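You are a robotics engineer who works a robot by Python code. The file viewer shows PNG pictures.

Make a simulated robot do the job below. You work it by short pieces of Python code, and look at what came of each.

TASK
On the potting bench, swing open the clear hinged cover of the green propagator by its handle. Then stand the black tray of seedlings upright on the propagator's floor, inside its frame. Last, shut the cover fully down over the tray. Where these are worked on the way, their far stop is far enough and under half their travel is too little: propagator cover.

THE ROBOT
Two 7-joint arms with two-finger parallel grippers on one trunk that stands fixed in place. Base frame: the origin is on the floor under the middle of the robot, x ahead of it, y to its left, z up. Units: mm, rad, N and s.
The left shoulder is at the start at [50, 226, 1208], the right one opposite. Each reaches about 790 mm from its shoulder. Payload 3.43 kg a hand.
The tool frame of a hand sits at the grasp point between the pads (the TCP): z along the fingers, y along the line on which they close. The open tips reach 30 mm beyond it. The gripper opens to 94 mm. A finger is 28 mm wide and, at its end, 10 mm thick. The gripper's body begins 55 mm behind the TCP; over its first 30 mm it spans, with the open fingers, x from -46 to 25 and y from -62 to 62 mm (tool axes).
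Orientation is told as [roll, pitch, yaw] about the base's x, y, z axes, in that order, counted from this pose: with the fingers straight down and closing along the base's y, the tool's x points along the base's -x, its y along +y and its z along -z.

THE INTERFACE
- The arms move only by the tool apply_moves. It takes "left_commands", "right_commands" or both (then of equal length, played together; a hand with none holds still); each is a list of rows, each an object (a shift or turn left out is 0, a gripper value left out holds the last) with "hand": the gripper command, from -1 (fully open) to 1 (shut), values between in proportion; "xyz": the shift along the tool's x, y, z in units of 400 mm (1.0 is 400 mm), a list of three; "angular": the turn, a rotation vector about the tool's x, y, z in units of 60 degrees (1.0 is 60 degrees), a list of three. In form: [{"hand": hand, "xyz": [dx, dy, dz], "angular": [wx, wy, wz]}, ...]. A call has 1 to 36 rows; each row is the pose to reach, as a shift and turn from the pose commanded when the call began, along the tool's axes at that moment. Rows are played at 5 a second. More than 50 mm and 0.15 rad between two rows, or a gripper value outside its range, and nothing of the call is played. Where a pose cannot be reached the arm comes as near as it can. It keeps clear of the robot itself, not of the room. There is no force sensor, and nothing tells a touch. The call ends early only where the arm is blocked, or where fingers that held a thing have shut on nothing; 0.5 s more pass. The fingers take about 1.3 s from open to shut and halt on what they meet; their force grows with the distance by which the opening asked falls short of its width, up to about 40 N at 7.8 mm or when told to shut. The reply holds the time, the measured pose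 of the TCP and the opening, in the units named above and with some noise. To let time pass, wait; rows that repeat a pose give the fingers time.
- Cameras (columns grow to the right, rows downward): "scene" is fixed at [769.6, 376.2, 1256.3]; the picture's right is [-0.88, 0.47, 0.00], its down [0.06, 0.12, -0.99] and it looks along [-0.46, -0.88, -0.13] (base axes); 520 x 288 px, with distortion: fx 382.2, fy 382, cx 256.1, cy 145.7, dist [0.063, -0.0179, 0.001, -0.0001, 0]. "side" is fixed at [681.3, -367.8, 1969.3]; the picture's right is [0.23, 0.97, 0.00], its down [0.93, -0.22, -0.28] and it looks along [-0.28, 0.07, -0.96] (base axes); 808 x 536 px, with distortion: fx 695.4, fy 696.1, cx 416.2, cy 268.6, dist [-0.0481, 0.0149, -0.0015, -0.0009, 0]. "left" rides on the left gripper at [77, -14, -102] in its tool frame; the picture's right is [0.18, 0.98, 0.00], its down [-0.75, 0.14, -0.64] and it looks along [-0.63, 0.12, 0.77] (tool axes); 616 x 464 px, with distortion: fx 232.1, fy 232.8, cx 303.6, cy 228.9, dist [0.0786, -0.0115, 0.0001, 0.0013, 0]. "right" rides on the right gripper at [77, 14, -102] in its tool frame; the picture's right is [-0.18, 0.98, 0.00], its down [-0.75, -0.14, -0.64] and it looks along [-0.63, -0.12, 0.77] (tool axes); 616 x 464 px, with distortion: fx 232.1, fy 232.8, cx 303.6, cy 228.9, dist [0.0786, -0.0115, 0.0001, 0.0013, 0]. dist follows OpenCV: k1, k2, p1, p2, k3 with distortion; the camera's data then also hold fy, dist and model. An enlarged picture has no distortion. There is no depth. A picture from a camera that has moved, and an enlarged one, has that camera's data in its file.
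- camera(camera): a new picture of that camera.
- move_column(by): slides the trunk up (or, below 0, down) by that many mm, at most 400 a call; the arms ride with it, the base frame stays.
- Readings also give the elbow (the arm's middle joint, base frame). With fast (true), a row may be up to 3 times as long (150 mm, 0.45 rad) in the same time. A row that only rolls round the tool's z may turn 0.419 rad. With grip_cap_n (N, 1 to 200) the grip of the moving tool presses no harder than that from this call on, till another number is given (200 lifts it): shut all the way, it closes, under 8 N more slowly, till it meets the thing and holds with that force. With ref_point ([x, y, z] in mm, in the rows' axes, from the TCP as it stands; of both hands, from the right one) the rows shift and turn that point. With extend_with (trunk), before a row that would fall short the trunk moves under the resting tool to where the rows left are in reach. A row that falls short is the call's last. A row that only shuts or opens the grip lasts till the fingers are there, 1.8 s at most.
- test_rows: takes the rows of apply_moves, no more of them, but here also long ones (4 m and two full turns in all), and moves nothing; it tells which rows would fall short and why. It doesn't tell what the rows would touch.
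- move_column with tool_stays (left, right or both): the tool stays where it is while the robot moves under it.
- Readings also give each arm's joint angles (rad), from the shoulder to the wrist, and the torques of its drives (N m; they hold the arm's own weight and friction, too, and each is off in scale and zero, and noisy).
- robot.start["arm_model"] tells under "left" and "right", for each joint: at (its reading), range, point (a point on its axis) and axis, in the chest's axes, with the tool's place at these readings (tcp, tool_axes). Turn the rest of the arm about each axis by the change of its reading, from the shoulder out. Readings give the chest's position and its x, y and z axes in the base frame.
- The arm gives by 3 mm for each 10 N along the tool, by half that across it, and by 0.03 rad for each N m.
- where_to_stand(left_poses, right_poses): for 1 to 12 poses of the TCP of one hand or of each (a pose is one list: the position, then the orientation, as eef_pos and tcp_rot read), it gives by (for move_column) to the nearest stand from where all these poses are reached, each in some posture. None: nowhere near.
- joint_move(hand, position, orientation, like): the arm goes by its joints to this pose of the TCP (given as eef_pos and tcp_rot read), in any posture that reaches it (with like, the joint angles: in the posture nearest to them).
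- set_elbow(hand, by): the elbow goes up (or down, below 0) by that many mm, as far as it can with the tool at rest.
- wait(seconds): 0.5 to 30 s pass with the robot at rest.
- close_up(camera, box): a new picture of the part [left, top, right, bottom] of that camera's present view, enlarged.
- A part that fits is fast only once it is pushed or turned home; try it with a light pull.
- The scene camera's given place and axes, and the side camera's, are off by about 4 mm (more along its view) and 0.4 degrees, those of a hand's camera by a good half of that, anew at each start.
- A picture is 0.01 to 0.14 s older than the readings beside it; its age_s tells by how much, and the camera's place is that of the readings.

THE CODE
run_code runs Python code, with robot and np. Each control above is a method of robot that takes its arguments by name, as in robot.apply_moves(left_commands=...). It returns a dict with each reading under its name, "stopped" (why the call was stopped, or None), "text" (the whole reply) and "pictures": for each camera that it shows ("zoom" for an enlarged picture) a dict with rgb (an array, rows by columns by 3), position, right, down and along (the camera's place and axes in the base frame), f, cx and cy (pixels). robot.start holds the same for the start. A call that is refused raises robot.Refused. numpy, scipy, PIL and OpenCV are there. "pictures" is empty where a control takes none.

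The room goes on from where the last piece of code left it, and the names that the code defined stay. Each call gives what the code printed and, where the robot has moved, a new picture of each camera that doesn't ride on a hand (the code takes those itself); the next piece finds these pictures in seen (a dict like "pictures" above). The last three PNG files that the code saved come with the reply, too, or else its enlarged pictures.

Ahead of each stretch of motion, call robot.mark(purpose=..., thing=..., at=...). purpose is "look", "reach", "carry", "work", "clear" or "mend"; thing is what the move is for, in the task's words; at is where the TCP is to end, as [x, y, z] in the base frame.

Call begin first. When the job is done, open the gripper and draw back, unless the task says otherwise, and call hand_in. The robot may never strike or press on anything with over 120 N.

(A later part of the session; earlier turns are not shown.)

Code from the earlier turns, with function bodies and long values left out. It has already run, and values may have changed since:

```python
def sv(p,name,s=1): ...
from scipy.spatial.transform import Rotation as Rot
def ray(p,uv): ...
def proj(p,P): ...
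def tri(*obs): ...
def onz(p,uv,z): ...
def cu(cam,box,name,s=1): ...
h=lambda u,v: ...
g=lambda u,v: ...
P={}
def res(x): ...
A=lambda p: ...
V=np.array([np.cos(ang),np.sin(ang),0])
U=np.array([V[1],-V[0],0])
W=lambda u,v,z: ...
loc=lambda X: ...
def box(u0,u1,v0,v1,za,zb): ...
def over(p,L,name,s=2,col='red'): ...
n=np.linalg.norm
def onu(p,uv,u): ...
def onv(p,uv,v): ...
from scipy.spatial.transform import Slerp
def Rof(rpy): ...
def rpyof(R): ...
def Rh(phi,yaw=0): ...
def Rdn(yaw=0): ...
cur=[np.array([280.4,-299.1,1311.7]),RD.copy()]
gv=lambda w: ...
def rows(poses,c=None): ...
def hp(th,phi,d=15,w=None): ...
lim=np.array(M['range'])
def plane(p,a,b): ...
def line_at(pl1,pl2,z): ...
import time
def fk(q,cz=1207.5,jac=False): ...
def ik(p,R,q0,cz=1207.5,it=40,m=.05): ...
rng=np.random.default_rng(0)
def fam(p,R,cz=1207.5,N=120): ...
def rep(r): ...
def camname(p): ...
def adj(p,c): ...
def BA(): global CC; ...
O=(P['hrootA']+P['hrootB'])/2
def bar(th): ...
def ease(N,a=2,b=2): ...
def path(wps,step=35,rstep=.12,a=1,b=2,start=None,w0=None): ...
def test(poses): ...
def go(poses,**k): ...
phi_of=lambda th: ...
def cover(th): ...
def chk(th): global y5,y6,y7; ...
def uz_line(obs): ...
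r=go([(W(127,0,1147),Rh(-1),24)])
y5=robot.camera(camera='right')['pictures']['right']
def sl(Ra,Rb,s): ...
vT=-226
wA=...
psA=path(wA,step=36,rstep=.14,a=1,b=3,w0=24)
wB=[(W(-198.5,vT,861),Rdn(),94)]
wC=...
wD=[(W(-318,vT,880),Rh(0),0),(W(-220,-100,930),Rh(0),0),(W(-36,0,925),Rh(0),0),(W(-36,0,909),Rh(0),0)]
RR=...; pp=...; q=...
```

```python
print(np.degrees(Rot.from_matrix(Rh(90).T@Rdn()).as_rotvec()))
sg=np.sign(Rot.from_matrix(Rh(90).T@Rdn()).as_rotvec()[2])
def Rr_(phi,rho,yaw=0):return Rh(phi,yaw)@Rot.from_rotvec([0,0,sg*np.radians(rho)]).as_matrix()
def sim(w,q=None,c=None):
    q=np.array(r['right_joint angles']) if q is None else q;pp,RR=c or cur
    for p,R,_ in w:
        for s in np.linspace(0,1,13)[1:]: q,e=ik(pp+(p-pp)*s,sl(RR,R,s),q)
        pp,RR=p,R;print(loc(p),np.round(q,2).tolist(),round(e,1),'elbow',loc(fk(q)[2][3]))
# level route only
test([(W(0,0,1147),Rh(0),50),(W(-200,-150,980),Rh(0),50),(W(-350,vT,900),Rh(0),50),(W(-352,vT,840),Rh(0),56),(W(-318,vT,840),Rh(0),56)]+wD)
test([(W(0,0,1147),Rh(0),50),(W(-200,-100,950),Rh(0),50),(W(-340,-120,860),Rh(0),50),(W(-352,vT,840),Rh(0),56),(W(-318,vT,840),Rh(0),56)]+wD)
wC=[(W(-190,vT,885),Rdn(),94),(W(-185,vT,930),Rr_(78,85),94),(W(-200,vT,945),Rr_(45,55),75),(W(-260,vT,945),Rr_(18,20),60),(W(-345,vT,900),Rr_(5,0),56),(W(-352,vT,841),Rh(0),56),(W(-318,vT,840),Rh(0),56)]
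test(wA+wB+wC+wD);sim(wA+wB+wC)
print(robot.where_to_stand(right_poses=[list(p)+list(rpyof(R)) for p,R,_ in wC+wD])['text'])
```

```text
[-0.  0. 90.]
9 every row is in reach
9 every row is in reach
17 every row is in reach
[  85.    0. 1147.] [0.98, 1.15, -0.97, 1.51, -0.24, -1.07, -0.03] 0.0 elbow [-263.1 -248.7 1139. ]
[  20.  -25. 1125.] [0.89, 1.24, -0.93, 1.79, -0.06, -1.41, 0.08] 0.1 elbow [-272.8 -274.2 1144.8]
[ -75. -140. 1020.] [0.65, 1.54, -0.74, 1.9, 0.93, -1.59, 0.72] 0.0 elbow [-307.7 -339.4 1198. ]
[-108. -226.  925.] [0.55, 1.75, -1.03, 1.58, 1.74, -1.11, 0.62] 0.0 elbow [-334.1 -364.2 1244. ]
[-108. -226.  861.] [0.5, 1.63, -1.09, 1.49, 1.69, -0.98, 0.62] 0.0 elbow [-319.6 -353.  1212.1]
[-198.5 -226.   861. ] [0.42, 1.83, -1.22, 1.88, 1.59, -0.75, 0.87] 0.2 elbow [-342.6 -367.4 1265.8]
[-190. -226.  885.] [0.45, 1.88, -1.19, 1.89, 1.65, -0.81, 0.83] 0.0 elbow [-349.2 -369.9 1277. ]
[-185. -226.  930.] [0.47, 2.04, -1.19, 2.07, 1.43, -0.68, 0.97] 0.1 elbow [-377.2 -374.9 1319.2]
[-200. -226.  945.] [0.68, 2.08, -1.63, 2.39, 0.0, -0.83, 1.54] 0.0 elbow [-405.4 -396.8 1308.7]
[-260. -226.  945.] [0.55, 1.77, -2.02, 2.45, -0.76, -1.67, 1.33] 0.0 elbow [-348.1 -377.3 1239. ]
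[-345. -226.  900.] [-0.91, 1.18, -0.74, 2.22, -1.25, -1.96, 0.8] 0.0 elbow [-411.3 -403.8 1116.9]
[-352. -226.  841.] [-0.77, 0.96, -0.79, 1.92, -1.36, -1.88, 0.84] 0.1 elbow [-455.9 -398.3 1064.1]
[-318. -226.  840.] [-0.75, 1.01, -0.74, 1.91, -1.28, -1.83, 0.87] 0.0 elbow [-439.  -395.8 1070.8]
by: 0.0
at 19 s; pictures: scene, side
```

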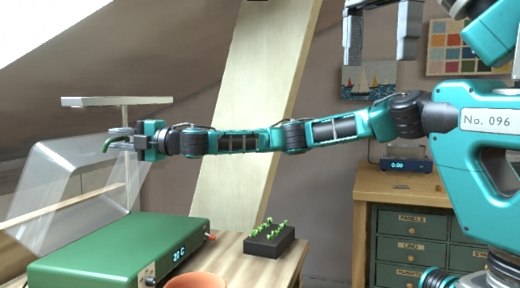

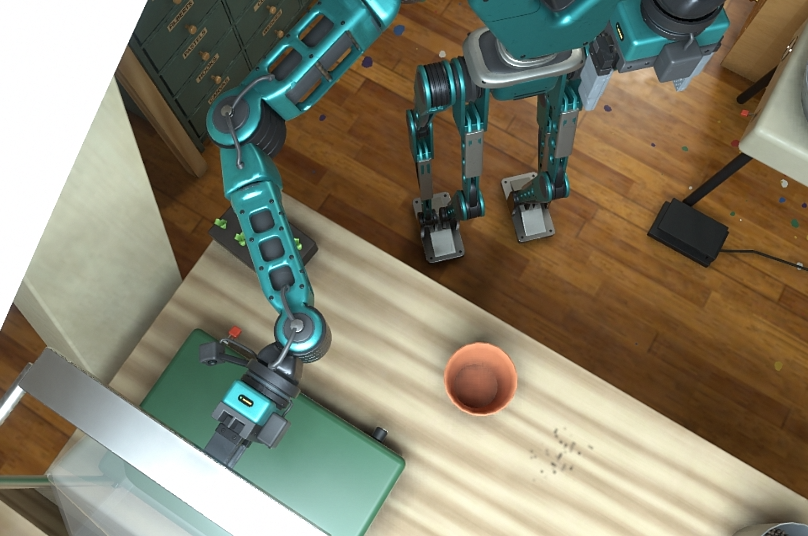

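```python
robot.mark(purpose='reach',thing="black tray of seedlings",at=psA[-1][0].tolist())
r=go(psA)
R2=robot.camera(camera='right')['pictures']['right']
TL=[(P[a],P[b]) for a,b in[('backL','frontL'),('frontL','frontR'),('frontR','backR'),('backR','backL')]]+[(W(-284,-307,820.5),W(-284,0,820.5))]
over(A(R2),TL,'a.png',2)
w5=cu('scene',[190,190,330,280],'w5.png',2)
```

```text
t 23.2 stop None loc [-108.3 -227.8  861.4] err [-0.3 -1.8  0.4] rot err deg [-0.2 -0.1  0. ] w 94.0
  q [0.515, 1.634, -1.115, 1.489, 1.693, -0.977, 0.62] tau [4.66, 16.51, 3.34, -0.48, -0.03, 0.06, -0.02] elbow [-319.8 -354.2 1210.8] chest [0.0, -0.8, 1207.8]
w5.png (289, 520, 3) 1238.7
at 23 s; pictures: scene, side, a.png, w5.png
```

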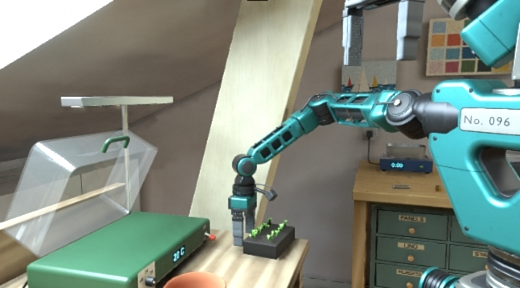

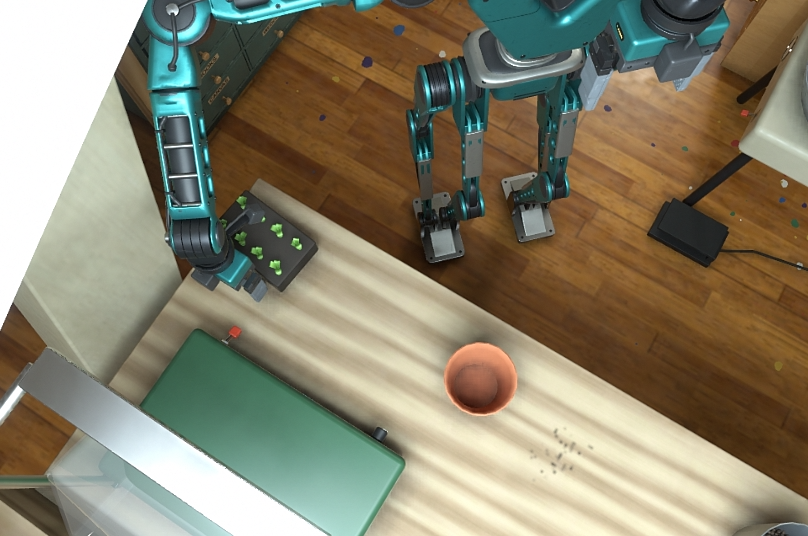

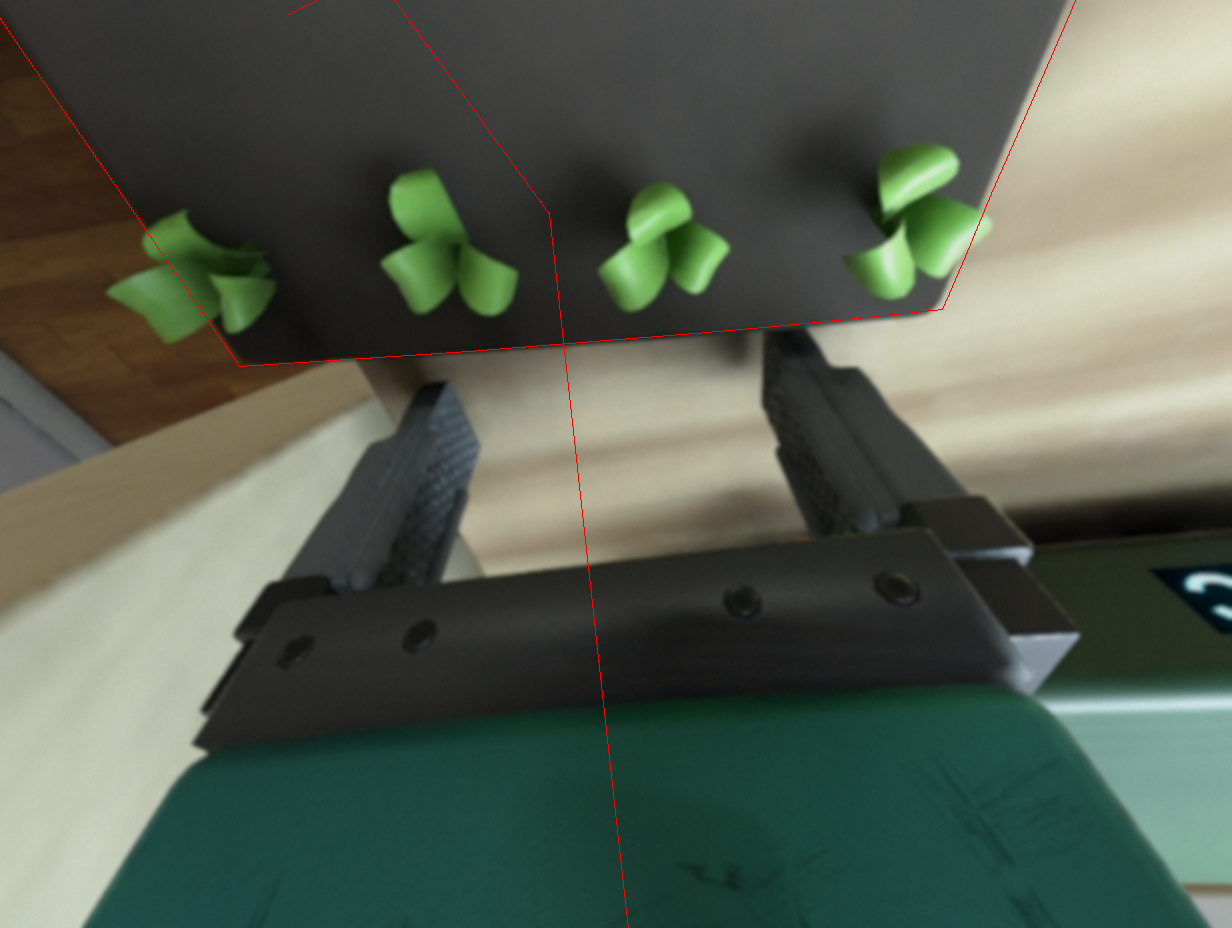

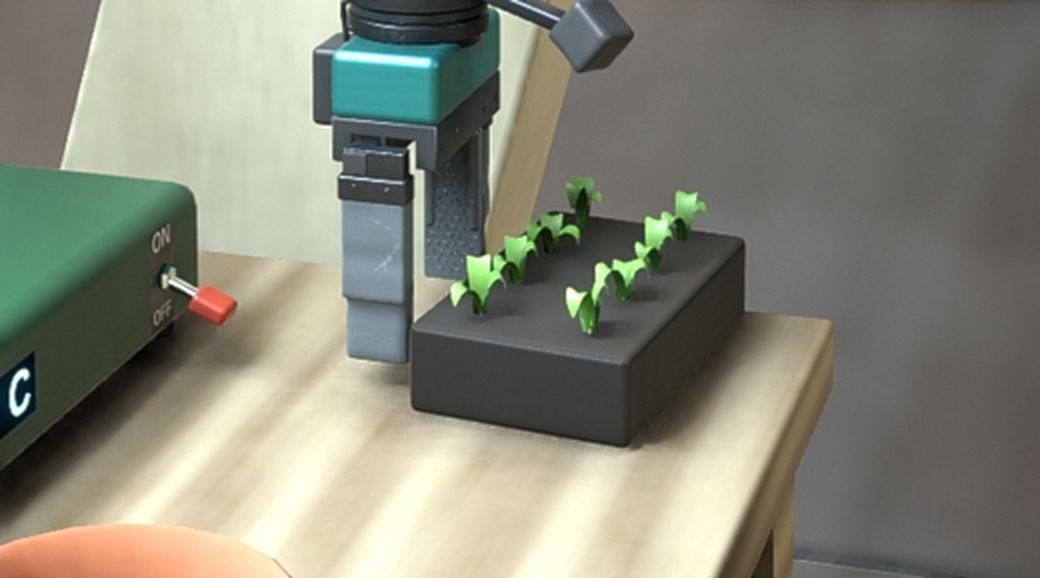

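```python
ps=path([(W(-198.5,-220,861),Rdn(),94)],step=12,a=1,b=3,w0=94)
robot.mark(purpose='work',thing="black tray of seedlings",at=ps[-1][0].tolist())
r=go(ps)
w5=cu('scene',[240,200,350,288],'w5.png',2)
w6=cu('side',[210,140,360,280],'w6.png',1.5)
R3=robot.camera(camera='right')['pictures']['right'];sv(R3,'a.png',2)
```

```text
t 25.6 stop None loc [-199.1 -219.3  861.8] err [-0.6  0.7  0.8] rot err deg [-0.1 -0.2  0. ] w 94.0
  q [0.433, 1.824, -1.223, 1.888, 1.573, -0.763, 0.901] tau [2.49, 15.4, 2.36, 0.08, 0.19, -0.11, -0.06] elbow [-342.7 -367.3 1264.3] chest [0.1, -0.8, 1207.8]
w5.png (289, 520, 3) 1268.5
w6.png (539, 808, 3) 2666.6
at 26 s; pictures: scene, side, w5.png, w6.png, a.png
```

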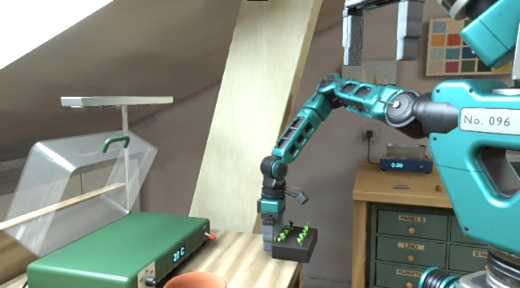

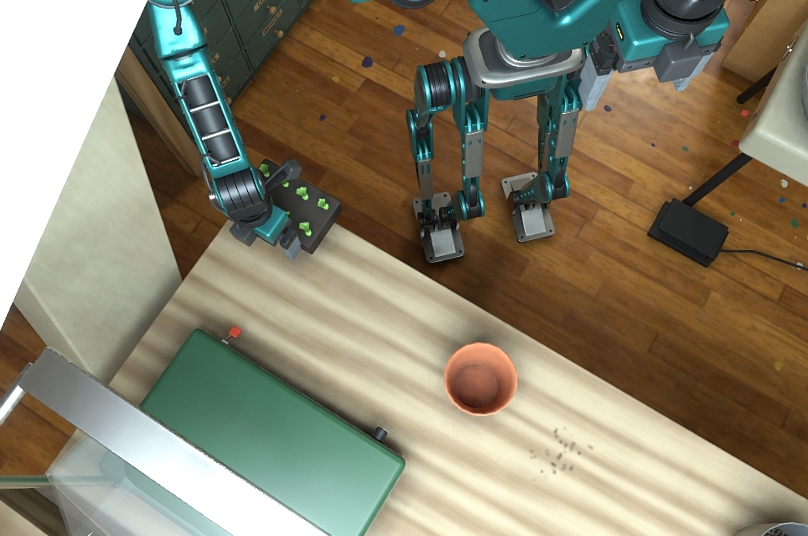

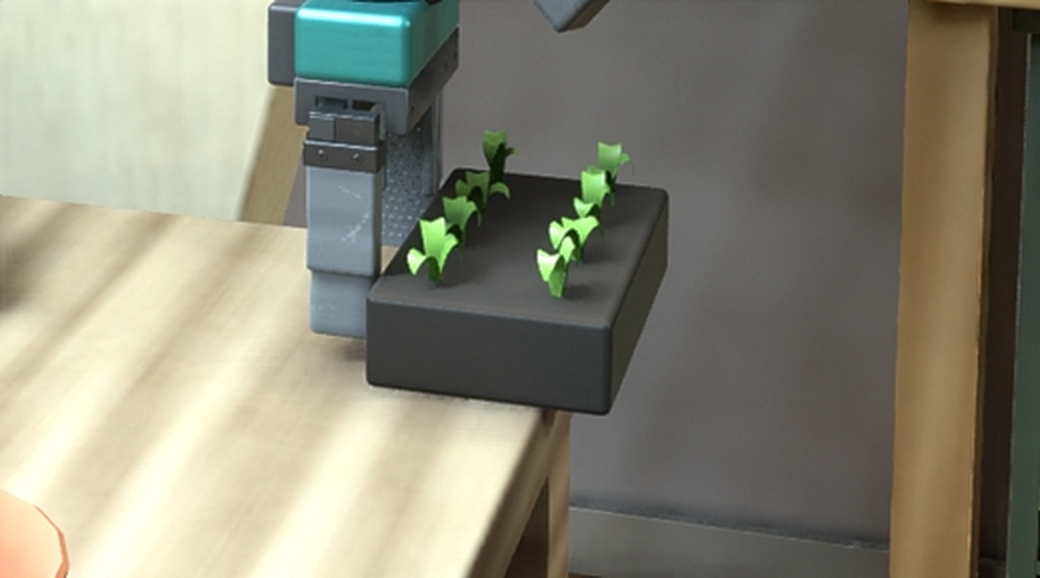

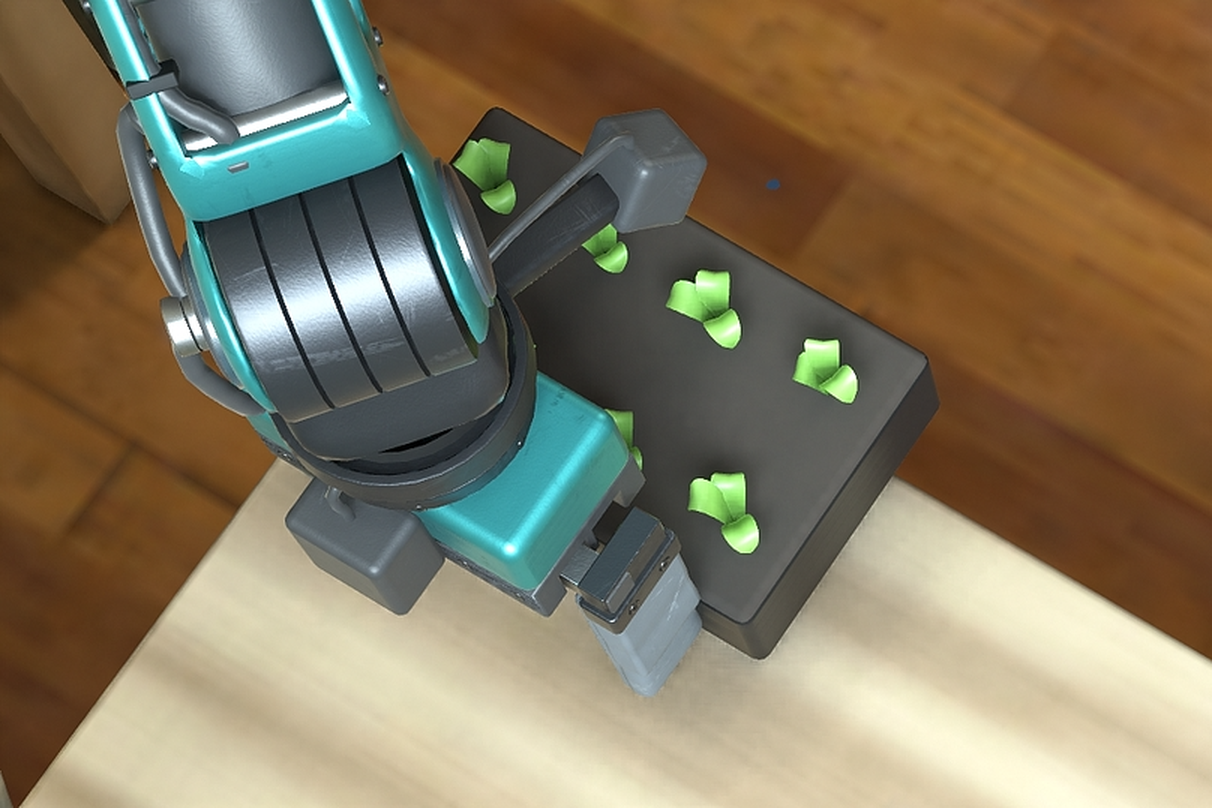

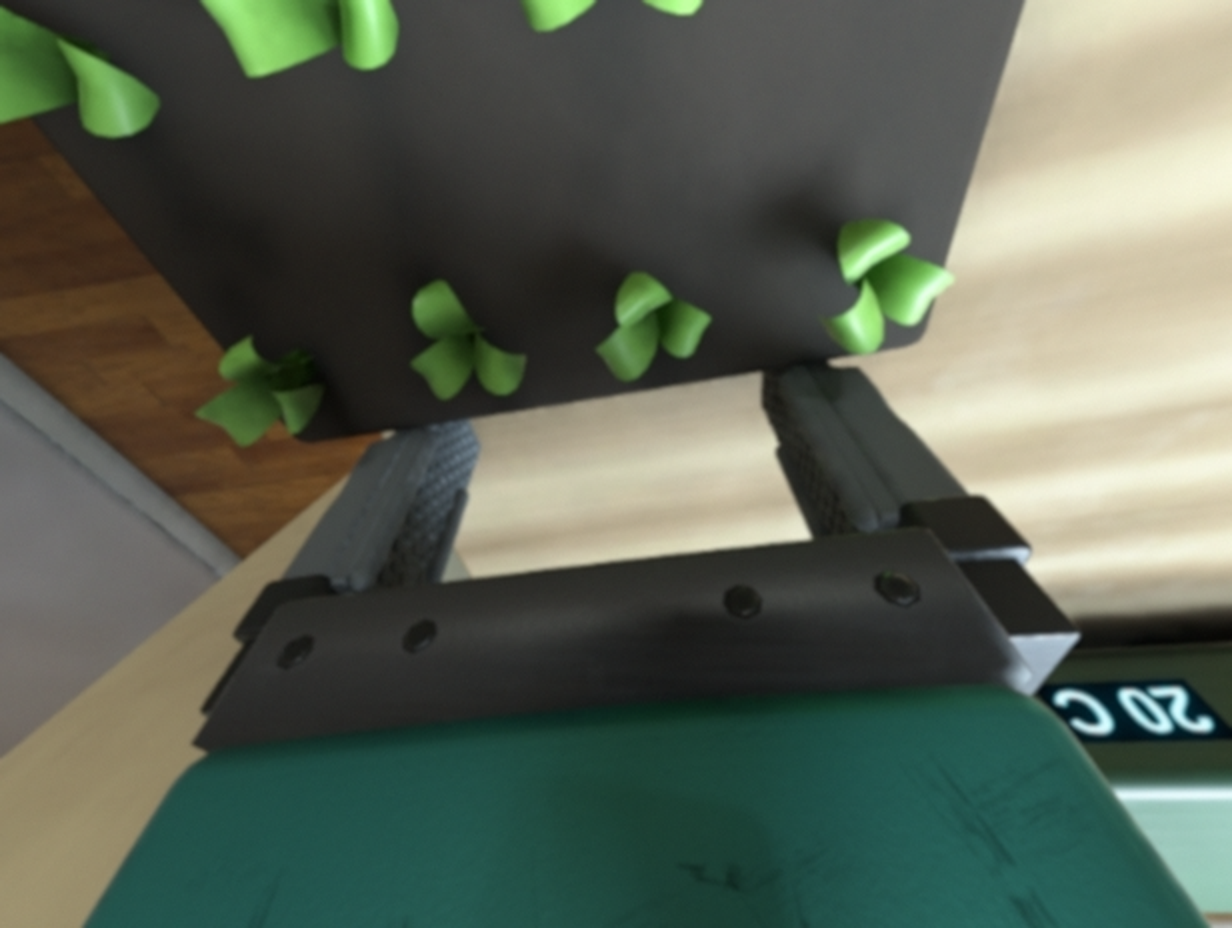

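```python
for k,o in {'backL':[(w5,h(369,297)),(w6,g(747,627))],'frontL':[(w5,h(609,327)),(w6,g(928,354))],'frontR':[(w5,h(667,190)),(w6,g(495,104))],'frontLb':[(w5,h(608,416)),(w6,g(942,406))],'backLb':[(w5,h(368,385)),(w6,g(761,662))],'s1':[(w5,h(556,275)),(w6,g(828,372))],'s2':[(w5,h(577,240)),(w6,g(710,308))],'s4':[(w5,h(611,165)),(w6,g(490,176))]}.items():
    X,e=tri(*[(A(p),uv) for p,uv in o]);print(k,loc(X),e)
def bx(x0,x1,y0,y1,z0,z1,k=5):
    return np.array(np.meshgrid(np.linspace(x0,x1,k),np.linspace(y0,y1,k),np.linspace(z0,z1,k))).reshape(3,-1).T
def handpts(w):
    a=w/2
    return np.vstack([bx(-14,14,a,a+10,6,30),bx(-14,14,-a-10,-a,6,30),bx(-14,14,a,a+15,-60,6),bx(-14,14,-a-15,-a,-60,6),bx(-25,25,-52,52,-100,-55),bx(-46,-25,-18,18,-90,-55,3),bx(-38,38,-38,38,-225,-100),bx(62,100,0,30,-125,-88,3)])
OB={'tray':(-311,-213,-296,-138,820,859),'seed':(-300,-224,-292,-142,859,888),'bench':(-284,346,-307,900,788,820.5),'base':(-5,254,-216,180,820,890),'switch':(-40,0,-180,-160,840,870),'knob':(-25,0,105,132,845,873),'pot':(-225,-105,150,272,820,906),'lamp':(100,152,-202,160,1222,1246)}
def clear(poses,c=None,w0=None):
    pp,RR=c or cur;best={k:(1e9,0) for k in OB}
    for i,(p,R,w) in enumerate(poses):
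        for s in(.5,1):
            X=handpts(w)@sl(RR,R,s).T+pp+(p-pp)*s;X=np.c_[(X-O)@U,(X-O)@V,X[:,2]]
            for k,b in OB.items():
                d=n(np.maximum(0,np.maximum(np.array(b[::2])-X,X-np.array(b[1::2]))),axis=1).min()
                if d<best[k][0]:best[k]=(round(d,1),i)
        pp,RR=p,R
    print(best)
vG=-218.5
wC=[(W(-192,-220,880),Rdn(),94),(W(-186,-220,925),Rr_(80,86),94),(W(-200,-220,942),Rr_(45,55),75),(W(-262,vG,952),Rr_(18,20),60),(W(-345,vG,915),Rr_(6,2),58),(W(-354,vG,875),Rr_(1,0),58),(W(-352,vG,840),Rh(0),58)]
psC=path(wC,step=28,rstep=.13,a=2,b=2,w0=94)
clear(psC[:4]);clear(psC[4:-3],psC[3][:2]);clear(psC[-3:],psC[-4][:2])
test(psC+[(W(-318,vG,840),Rh(0),56)]+wD);sim(psC)
```

```text
backL [-212.2 -144.   858.8] [0.8 0.8]
frontL [-309.9 -145.1  858.6] [0.9 0.9]
frontR [-309.6 -301.7  859.6] [0.7 0.7]
frontLb [-309.3 -143.9  822.3] [0.3 0.3]
backLb [-212.1 -145.6  821.3] [0.3 0.3]
s1 [-286.  -163.3  870.1] [1.4 1.4]
s2 [-286.  -205.2  868.9] [0.4 0.4]
s4 [-286.3 -283.1  874.6] [0.3 0.3]
{'tray': (np.float64(2.2), 0), 'seed': (np.float64(13.2), 0), 'bench': (np.float64(14.7), 0), 'base': (np.float64(148.2), 0), 'switch': (np.float64(123.6), 0), 'knob': (np.float64(303.7), 2), 'pot': (np.float64(307.6), 2), 'lamp': (np.float64(277.1), 1)}
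{'tray': (np.float64(11.0), 16), 'seed': (np.float64(0.4), 14), 'bench': (np.float64(51.4), 16), 'base': (np.float64(156.5), 3), 'switch': (np.float64(134.5), 0), 'knob': (np.float64(307.6), 0), 'pot': (np.float64(309.3), 0), 'lamp': (np.float64(313.9), 0)}
{'tray': (np.float64(12.2), 1), 'seed': (np.float64(22.0), 2), 'bench': (np.float64(38.0), 2), 'base': (np.float64(317.0), 2), 'switch': (np.float64(283.1), 2), 'knob': (np.float64(429.0), 2), 'pot': (np.float64(367.5), 2), 'lamp': (np.float64(519.8), 0)}
29 every row is in reach
[-195.2 -220.   869.3] [0.44, 1.84, -1.21, 1.89, 1.6, -0.79, 0.88] 0.0 elbow [-343.8 -368.3 1266.2]
[-190.8 -220.   886.6] [0.46, 1.87, -1.19, 1.9, 1.63, -0.82, 0.86] 0.0 elbow [-349.2 -370.4 1275.4]
[-187.1 -220.   913.1] [0.48, 1.96, -1.18, 1.99, 1.56, -0.78, 0.9] 0.0 elbow [-363.1 -374.  1297.3]
[-186.  -220.   926.8] [0.48, 2.02, -1.19, 2.08, 1.4, -0.7, 0.99] 0.0 elbow [-374.6 -375.8 1313.3]
[-186.8 -220.   931.4] [0.5, 2.05, -1.24, 2.15, 1.18, -0.65, 1.12] 0.1 elbow [-381.7 -377.6 1320.1]
[-188.2 -220.   934.4] [0.54, 2.07, -1.3, 2.21, 0.93, -0.64, 1.25] 0.1 elbow [-388.3 -381.6 1320.5]
[-190.2 -220.   936.6] [0.59, 2.07, -1.38, 2.27, 0.69, -0.67, 1.36] 0.1 elbow [-394.1 -386.9 1317. ]
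[-192.7 -220.   938.3] [0.64, 2.07, -1.46, 2.32, 0.46, -0.72, 1.43] 0.0 elbow [-398.6 -391.6 1312.2]
[-195.6 -220.   939.7] [0.68, 2.07, -1.54, 2.35, 0.25, -0.77, 1.48] 0.0 elbow [-401.2 -395.1 1307.3]
[-199.  -220.   941.4] [0.7, 2.06, -1.62, 2.39, 0.06, -0.84, 1.52] 0.0 elbow [-401.8 -397.1 1302.9]
[-203.5 -219.9  943.6] [0.7, 2.05, -1.68, 2.41, -0.11, -0.92, 1.53] 0.0 elbow [-400.1 -397.7 1298.9]
[-210.1 -219.7  945.8] [0.69, 2.02, -1.74, 2.44, -0.26, -1.03, 1.53] 0.0 elbow [-395.2 -396.7 1294. ]
[-218.5 -219.4  947.8] [0.67, 1.99, -1.8, 2.46, -0.39, -1.15, 1.51] 0.0 elbow [-387.7 -394.4 1287.4]
[-228.4 -219.   949.6] [0.66, 1.94, -1.88, 2.46, -0.52, -1.29, 1.47] 2.4 elbow [-378.8 -392.  1276.5]
[-240.  -218.7  951. ] [0.7, 1.89, -1.99, 2.46, -0.63, -1.42, 1.41] 4.3 elbow [-371.9 -391.1 1261.5]
[-253.5 -218.5  951.8] [0.77, 1.83, -2.14, 2.46, -0.74, -1.56, 1.32] 4.3 elbow [-365.9 -390.1 1244.6]
[-270.8 -218.5  951. ] [0.84, 1.76, -2.31, 2.46, -0.83, -1.72, 1.22] 2.8 elbow [-356.  -385.  1225.4]
[-296.  -218.5  944.1] [0.82, 1.61, -2.43, 2.45, -0.88, -1.95, 1.16] 0.1 elbow [-331.8 -364.8 1195.2]
[-320.8 -218.5  933.8] [0.82, 1.6, -2.52, 2.44, -0.95, -1.96, 1.11] 21.3 elbow [-331.3 -364.2 1193. ]
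[-342.6 -218.5  918.4] [0.75, 1.57, -2.52, 2.41, -1.0, -1.96, 1.07] 44.6 elbow [-327.8 -360.4 1187.1]
[-351.9 -218.5  893.5] [0.73, 1.5, -2.52, 2.33, -0.98, -1.96, 1.09] 65.4 elbow [-319.8 -350.2 1172.2]
[-354.  -218.5  866.8] [-0.91, 0.94, -0.64, 2.04, -1.42, -1.83, 0.76] 0.0 elbow [-469.4 -410.5 1079.8]
[-353.2 -218.5  848.9] [-0.87, 0.9, -0.65, 1.96, -1.43, -1.8, 0.79] 0.0 elbow [-477.5 -406.1 1067. ]
[-352.  -218.5  840. ] [-0.85, 0.88, -0.66, 1.92, -1.43, -1.79, 0.81] 0.0 elbow [-480.7 -403.6 1061. ]
at 26 s; pictures: scene, side
```

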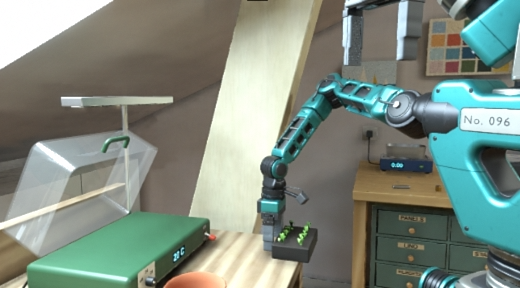

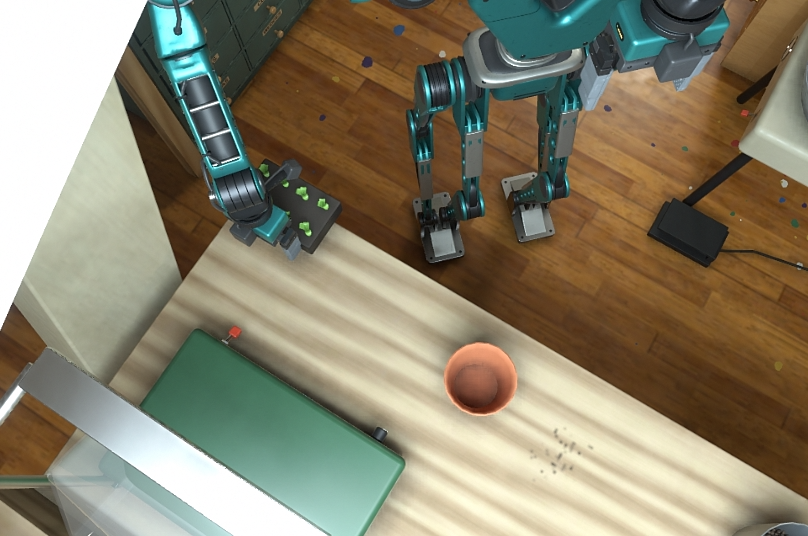

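```python
OB['tray']=(-310,-212,-302,-144,820,859);OB['seed']=(-300,-222,-298,-148,859,888)
vG=-225.5
qn=np.array(r['right_joint angles'])
HPc={}
def mind(p,R,w,keys):
    k=int(round(w/4))
    if k not in HPc:HPc[k]=handpts(k*4)
    X=HPc[k]@R.T+p;X=np.c_[(X-O)@U,(X-O)@V,X[:,2]]
    return min(n(np.maximum(0,np.maximum(np.array(OB[k][::2])-X,X-np.array(OB[k][1::2]))),axis=1).min() for k in keys)
def mk(x):
    w=[(W(-188,-219,880),Rdn(),94),(W(*x[0:3]),Rr_(*x[3:6]),75),(W(*x[6:9]),Rr_(*x[9:12]),58),(W(*x[12:15]),Rr_(*x[15:18]),58),(W(-356,vG,840),Rh(0),58)]
    return path(w,step=30,rstep=.135,a=1,b=2,w0=94)
def cost(x,v=False):
    ps=mk(x);q=qn.copy();mx=0;er=0;mg=9;cl=1e9;tot=0
    for i,(p,R,w) in enumerate(ps):
        q2,e=ik(p,R,q,it=8);mx=max(mx,abs(q2-q).max());tot+=n(q2-q);er+=e;q=q2;mg=min(mg,(q-lim[:,0]).min(),(lim[:,1]-q).min())
        if i>1:cl=min(cl,mind(p,R,w,('tray','seed','bench'))+(6 if i>=len(ps)-3 else 0))
    Ln=n(np.diff([p for p,_,_ in ps],axis=0),axis=1).sum()
    c=len(ps)+Ln/40+tot+60*max(0,mx-.2)+er*.5+100*max(0,.13-mg)+1.5*max(0,21-cl)
    if v:print(len(ps),'len',Ln,'maxstep',mx,'err',er,'margin',mg,'clear',cl,'tot',tot)
    return c
starts=[np.array([-175,-200,925,55,60,0,-230,-200,950,10,10,0,-345,-220,925,0,0,0.]),np.array([-180,-150,910,55,55,0,-250,-95,900,15,10,0,-350,-125,860,2,0,0.]),np.array([-185,-220,935,65,30,15,-250,-220,950,20,0,15,-350,-220,925,3,0,5.])]
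bests=[]
for x in starts:
    c=cost(x);t0=time.time();it=0
    while time.time()-t0<14:
        y=x+rng.normal(size=18)*np.tile([14,14,9,7,10,7],3)*(rng.random(18)<.3);cy=cost(y);it+=1
        if cy<c:x,c=y,cy
    bests.append((c,x));print(it,c,x);cost(x,True)
```

```text
767 76.600585387524 [-219.5 -195.   920.    87.8   86.7   -3.3 -235.7 -205.5  932.9   20.7
  -10.6   -8.  -279.  -193.7  904.    16.5  -18.5    4.9]
26 len 248.2942218599947 maxstep 0.19148034419871762 err 0.49770136176260976 margin 0.050000000000000044 clear 0.0 tot 4.644379160142839
898 45.09106423302855 [-167.9 -179.3  912.9   67.    36.9  -38.6 -282.3  -94.7  892.7   19.6
   24.3   -1.6 -358.3 -122.9  882.    17.2    7.8    5.3]
22 len 413.7093516240248 maxstep 0.19827719819588022 err 0.5442968520200593 margin 0.050000000000000044 clear 22.19080402725406 tot 4.476182016417901
641 54.40588164285751 [-151.1 -202.2  904.5   77.4   62.7  -10.6 -273.3 -212.9  976.3    4.4
  -10.    12.6 -365.5 -215.6  921.1   18.   -25.7   14.9]
30 len 400.77021382393195 maxstep 0.2103586150992276 err 0.8139201478198901 margin 0.050000000000000044 clear 22.110906822932122 tot 5.358149317395617
at 26 s; pictures: none, as the robot has not moved
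```

```python
c,x=bests[1];t0=time.time()
def cost(x,v=False):
    ps=mk(x);q=qn.copy();mx=0;er=0;mg=9;cl=1e9;tot=0;pen=0
    for i,(p,R,w) in enumerate(ps):
        q2,e=ik(p,R,q,it=8,m=-.5);mx=max(mx,abs(q2-q).max());tot+=n(q2-q);er+=e;q=q2;m_=min((q-lim[:,0]).min(),(lim[:,1]-q).min());mg=min(mg,m_)
        if i>1:cl=min(cl,mind(p,R,w,('tray','seed','bench'))+(6 if i>=len(ps)-3 else 0))
    Ln=n(np.diff([p for p,_,_ in ps],axis=0),axis=1).sum()
    c=len(ps)+Ln/40+tot+60*max(0,mx-.22)+er*.5+100*max(0,.1-mg)+1.5*max(0,21-cl)
    if v:print(len(ps),'len',Ln,'maxstep',mx,'err',er,'margin',mg,'clear',cl,'tot',tot)
    return c
c=cost(x,True)
while time.time()-t0<35:
    y=x+rng.normal(size=18)*np.tile([12,12,8,6,9,7],3)*(rng.random(18)<.3);cy=cost(y)
    if cy<c:x,c=y,cy
print(x);cost(x,True);psC=mk(x);sim(psC);clear(psC[2:],psC[1][:2])
wD=[(W(-318,vG,880),Rh(0),0),(W(-220,-100,930),Rh(0),0),(W(-36,0,925),Rh(0),0),(W(-36,0,909),Rh(0),0)]
test(psC+[(W(-318,vG,840),Rh(0),56)]+wD)
```

```text
22 len 413.7093516240248 maxstep 0.19827719819588022 err 0.38852255838811456 margin -0.23196188782369553 clear 22.19080402725406 tot 4.08326404237448
[-182.9 -183.5  963.6   56.1   35.6  -37.1 -259.7 -107.2  917.3   24.8
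   22.8    8.1 -360.1 -131.9  873.6   11.     6.7   13.9]
23 len 438.6887938369864 maxstep 0.21402469674611452 err 0.44379703630028783 margin -0.13935145525034276 clear 21.07719386581482 tot 4.307016973564939
[-190.4 -219.5  873.6] [0.45, 1.84, -1.2, 1.88, 1.61, -0.81, 0.86] 0.0 elbow [-344.  -368.5 1266.3]
[-185.9 -215.3  902.6] [0.47, 1.88, -1.13, 1.93, 1.58, -0.89, 0.91] 0.0 elbow [-351.1 -370.7 1279.5]
[-184.4 -208.7  925.4] [0.46, 1.91, -1.05, 2.03, 1.41, -0.99, 1.03] 0.0 elbow [-353.5 -370.2 1286.9]
[-183.7 -202.3  941.3] [0.45, 1.9, -0.99, 2.11, 1.26, -1.1, 1.13] 0.0 elbow [-352.  -368.7 1287.6]
[-183.2 -195.6  953.5] [0.43, 1.88, -0.94, 2.18, 1.12, -1.21, 1.2] 0.0 elbow [-348.  -366.7 1283.7]
[-183.  -188.2  961.8] [0.41, 1.85, -0.9, 2.24, 0.98, -1.31, 1.25] 0.0 elbow [-342.4 -364.2 1276.3]
[-183.3 -179.   963.3] [0.38, 1.82, -0.89, 2.3, 0.83, -1.38, 1.27] 0.0 elbow [-336.8 -361.7 1267.4]
[-186.7 -168.1  961.1] [0.34, 1.79, -0.9, 2.35, 0.67, -1.42, 1.28] 0.0 elbow [-331.7 -359.2 1258. ]
[-192.4 -156.6  957.4] [0.31, 1.75, -0.92, 2.4, 0.5, -1.45, 1.28] 0.0 elbow [-327.  -356.8 1247.7]
[-199.9 -145.1  952.6] [0.26, 1.71, -0.95, 2.44, 0.34, -1.49, 1.26] 0.0 elbow [-323.  -354.6 1235.9]
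[-209.  -134.   946.8] [0.21, 1.67, -0.98, 2.46, 0.16, -1.52, 1.23] 0.5 elbow [-319.7 -352.6 1222.3]
[-219.8 -123.8  940.2] [-0.0, 1.61, -0.86, 2.46, -0.02, -1.55, 1.18] 5.0 elbow [-316.2 -349.3 1205. ]
[-232.3 -115.1  932.7] [-0.4, 1.55, -0.56, 2.46, -0.22, -1.57, 1.11] 6.1 elbow [-319.8 -351.9 1184.4]
[-247.2 -108.9  924.2] [-0.73, 1.41, -0.3, 2.46, -0.46, -1.55, 0.95] 3.4 elbow [-345.5 -371.  1153.4]
[-266.5 -107.5  914.2] [-0.78, 1.31, -0.36, 2.45, -0.68, -1.52, 0.85] 0.0 elbow [-367.7 -383.  1133.7]
[-294.6 -110.7  904.3] [-0.79, 1.21, -0.48, 2.42, -0.92, -1.53, 0.77] 0.0 elbow [-390.6 -391.4 1114.1]
[-322.5 -115.7  894.8] [-0.8, 1.13, -0.59, 2.37, -1.12, -1.55, 0.72] 0.0 elbow [-412.8 -397.4 1098.4]
[-349.3 -123.2  883.6] [-0.82, 1.05, -0.68, 2.3, -1.3, -1.57, 0.68] 0.0 elbow [-435.2 -401.3 1084.5]
[-360.1 -140.3  867.5] [-0.82, 0.98, -0.72, 2.19, -1.4, -1.62, 0.67] 0.0 elbow [-453.4 -402.  1072.5]
[-359.6 -167.9  856. ] [-0.83, 0.94, -0.71, 2.09, -1.44, -1.68, 0.71] 0.0 elbow [-463.1 -403.5 1069.3]
[-358.3 -196.6  847.4] [-0.85, 0.92, -0.69, 2.0, -1.45, -1.74, 0.77] 0.0 elbow [-471.9 -404.8 1067.3]
[-356.9 -215.8  842.4] [-0.86, 0.9, -0.67, 1.94, -1.44, -1.78, 0.81] 0.0 elbow [-477.9 -405.3 1065.4]
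[-356.  -225.5  840. ] [-0.86, 0.88, -0.66, 1.92, -1.43, -1.8, 0.83] 0.0 elbow [-481.  -405.4 1064.2]
{'tray': (np.float64(18.4), 20), 'seed': (np.float64(19.9), 16), 'bench': (np.float64(31.6), 14), 'base': (np.float64(160.5), 0), 'switch': (np.float64(131.3), 0), 'knob': (np.float64(269.8), 8), 'pot': (np.float64(228.5), 11), 'lamp': (np.float64(274.8), 0)}
28 every row is in reach
at 26 s; pictures: scene, side
```

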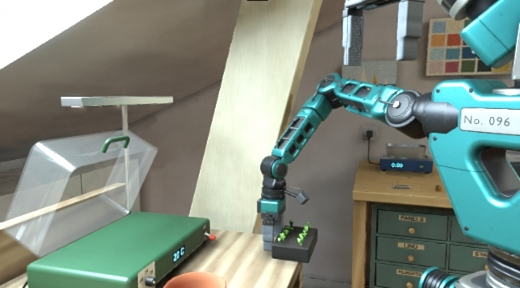

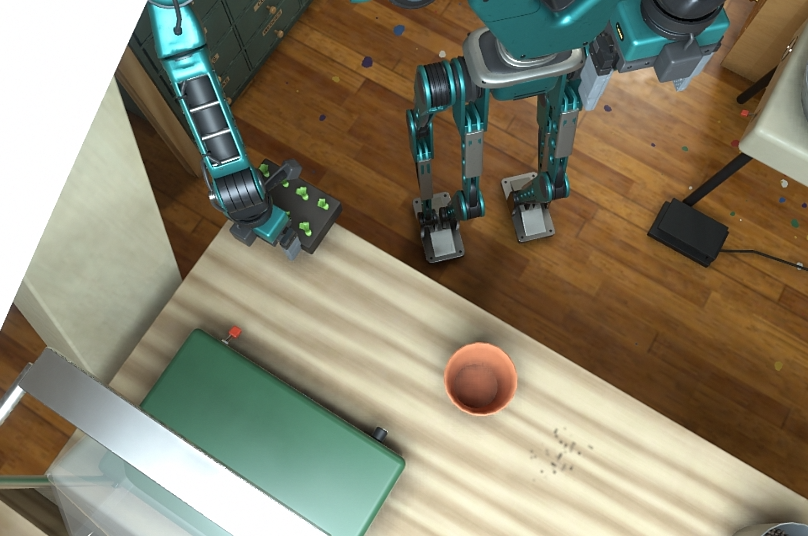

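```python
x=np.array([-172,-179,922,62,40,-33,-268,-95,893,21,22,2,-360,-125,868,10,6,6.])
psC=mk(x);sim(psC);clear(psC[2:],psC[1][:2]);clear(psC[:2])
test(psC+[(W(-318,vG,840),Rh(0),56)]+wD)
```

```text
[-191.1 -219.5  873.9] [0.45, 1.84, -1.2, 1.88, 1.61, -0.81, 0.87] 0.0 elbow [-344.3 -368.6 1266.9]
[-180.7 -212.5  897.8] [0.46, 1.86, -1.13, 1.92, 1.53, -0.89, 0.92] 0.0 elbow [-347.4 -369.4 1273.6]
[-176.5 -203.5  909.1] [0.45, 1.85, -1.07, 2.0, 1.35, -0.96, 1.04] 0.0 elbow [-345.7 -368.  1273. ]
[-173.9 -194.6  916.3] [0.44, 1.83, -1.03, 2.07, 1.17, -1.05, 1.13] 0.0 elbow [-341.9 -366.1 1267.9]
[-172.4 -185.6  920.8] [0.43, 1.8, -1.0, 2.13, 1.01, -1.14, 1.2] 0.0 elbow [-336.7 -363.7 1259.1]
[-172.2 -175.7  921.9] [0.41, 1.75, -0.99, 2.18, 0.84, -1.23, 1.24] 0.0 elbow [-330.8 -360.5 1247.2]
[-175.5 -164.3  920.9] [0.39, 1.7, -0.99, 2.23, 0.67, -1.31, 1.27] 0.0 elbow [-325.2 -357.1 1233.8]
[-181.8 -152.   918.9] [0.36, 1.65, -1.01, 2.28, 0.5, -1.39, 1.28] 0.0 elbow [-320.3 -353.4 1218.8]
[-190.8 -139.5  916.2] [0.32, 1.6, -1.04, 2.32, 0.32, -1.47, 1.28] 0.0 elbow [-316.4 -349.5 1201.6]
[-201.9 -127.2  912.8] [0.29, 1.53, -1.07, 2.35, 0.14, -1.55, 1.25] 0.0 elbow [-313.9 -345.3 1182.4]
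[-215.1 -115.7  908.7] [0.25, 1.47, -1.12, 2.37, -0.04, -1.62, 1.21] 0.0 elbow [-313.5 -341.2 1162. ]
[-230.4 -105.7  904.1] [0.21, 1.4, -1.18, 2.38, -0.23, -1.69, 1.14] 0.0 elbow [-315.2 -337.1 1141.1]
[-248.1  -98.1  898.8] [0.18, 1.34, -1.25, 2.37, -0.42, -1.75, 1.07] 0.0 elbow [-318.9 -333.4 1120.7]
[-268.4  -95.   892.9] [0.14, 1.27, -1.32, 2.35, -0.6, -1.82, 0.98] 0.0 elbow [-324.7 -330.2 1101.5]
[-296.5  -98.6  886.7] [0.1, 1.21, -1.4, 2.33, -0.76, -1.9, 0.89] 0.0 elbow [-333.3 -328.2 1082.4]
[-324.9 -105.3  880.8] [0.0, 1.15, -1.42, 2.3, -0.92, -1.96, 0.81] 0.1 elbow [-348.4 -331.1 1064.1]
[-351.7 -115.7  873.6] [-0.21, 1.07, -1.3, 2.25, -1.11, -1.96, 0.7] 0.0 elbow [-379.  -346.  1047.5]
[-360.  -139.   861.9] [-0.36, 1.03, -1.2, 2.15, -1.22, -1.96, 0.67] 0.0 elbow [-401.9 -359.3 1043.5]
[-359.4 -167.6  853.4] [-0.48, 1.02, -1.11, 2.07, -1.27, -1.96, 0.72] 0.0 elbow [-414.8 -371.2 1049.3]
[-358.1 -196.5  846.4] [-0.59, 1.01, -1.02, 1.99, -1.3, -1.96, 0.78] 0.0 elbow [-427.1 -381.6 1055.5]
[-356.8 -215.8  842.1] [-0.65, 1.0, -0.96, 1.94, -1.31, -1.96, 0.83] 0.0 elbow [-435.5 -387.5 1058.8]
[-356.  -225.5  840. ] [-0.68, 0.99, -0.93, 1.92, -1.31, -1.96, 0.86] 0.0 elbow [-439.9 -390.2 1060.2]
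{'tray': (np.float64(18.4), 19), 'seed': (np.float64(21.1), 15), 'bench': (np.float64(17.7), 12), 'base': (np.float64(134.5), 3), 'switch': (np.float64(110.9), 4), 'knob': (np.float64(256.3), 7), 'pot': (np.float64(210.5), 10), 'lamp': (np.float64(275.2), 0)}
{'tray': (np.float64(3.2), 0), 'seed': (np.float64(13.2), 0), 'bench': (np.float64(17.0), 0), 'base': (np.float64(145.4), 0), 'switch': (np.float64(122.4), 0), 'knob': (np.float64(295.7), 1), 'pot': (np.float64(301.9), 1), 'lamp': (np.float64(271.8), 1)}
27 every row is in reach
at 26 s; pictures: scene, side
```

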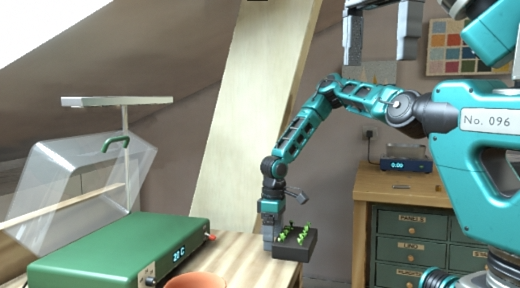

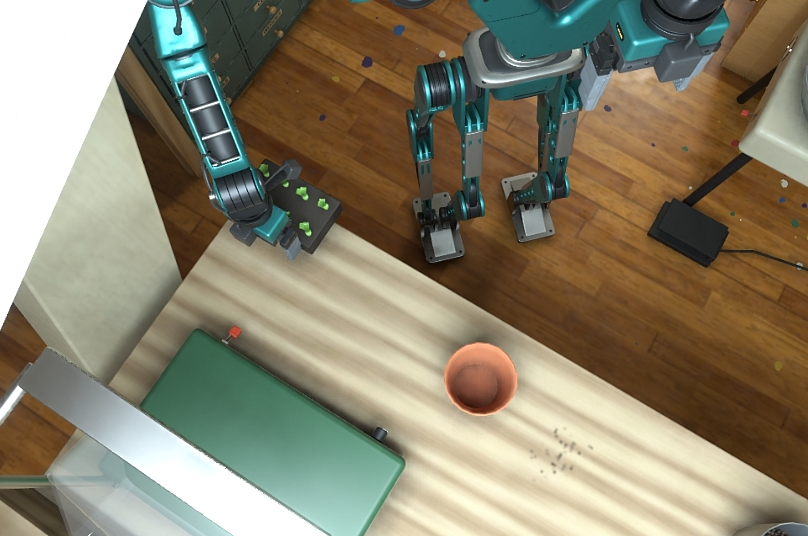

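```python
x=np.array([-172,-179,926,62,40,-33,-268,-95,899,21,22,4,-360,-122,870,10,6,8.])
psC=mk(x);clear(psC[2:],psC[1][:2])
t=robot.test_rows(right_commands=rows(psC+[(W(-318,vG,840),Rh(0),56)]+wD))['text'];print(t)
if t.startswith('every'):
    robot.mark(purpose='reach',thing="black tray of seedlings",at=W(-318,vG,840).tolist())
    r=go(psC)
    w5=cu('scene',[260,205,380,288],'w5.png',2.4)
    w6=cu('side',[230,110,380,260],'w6.png',1.5)
    R4=robot.camera(camera='right')['pictures']['right'];over(A(R4),box(-310,-212,-302,-144,821,859)+[(W(-284,-300,817),W(-284,0,817))],'a.png',2)
```

```text
{'tray': (np.float64(18.4), 20), 'seed': (np.float64(23.5), 16), 'bench': (np.float64(21.6), 13), 'base': (np.float64(135.3), 4), 'switch': (np.float64(112.6), 4), 'knob': (np.float64(256.3), 8), 'pot': (np.float64(212.5), 10), 'lamp': (np.float64(274.1), 0)}
every row is in reach
t 30.6 stop None loc [-355.  -225.4  841.3] err [1.  0.1 1.3] rot err deg [0.  0.1 0.2] w 57.9
  q [-0.634, 1.012, -0.986, 1.915, -1.286, -1.986, 0.874] tau [-2.27, 7.86, -0.08, 3.98, -0.48, -0.97, -0.06] elbow [-433.9 -385.  1063.2] chest [0.0, -0.8, 1208.3]
w5.png (289, 520, 3) 1342.9
w6.png (539, 808, 3) 2488.8
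at 31 s; pictures: scene, side, w5.png, w6.png, a.png
```

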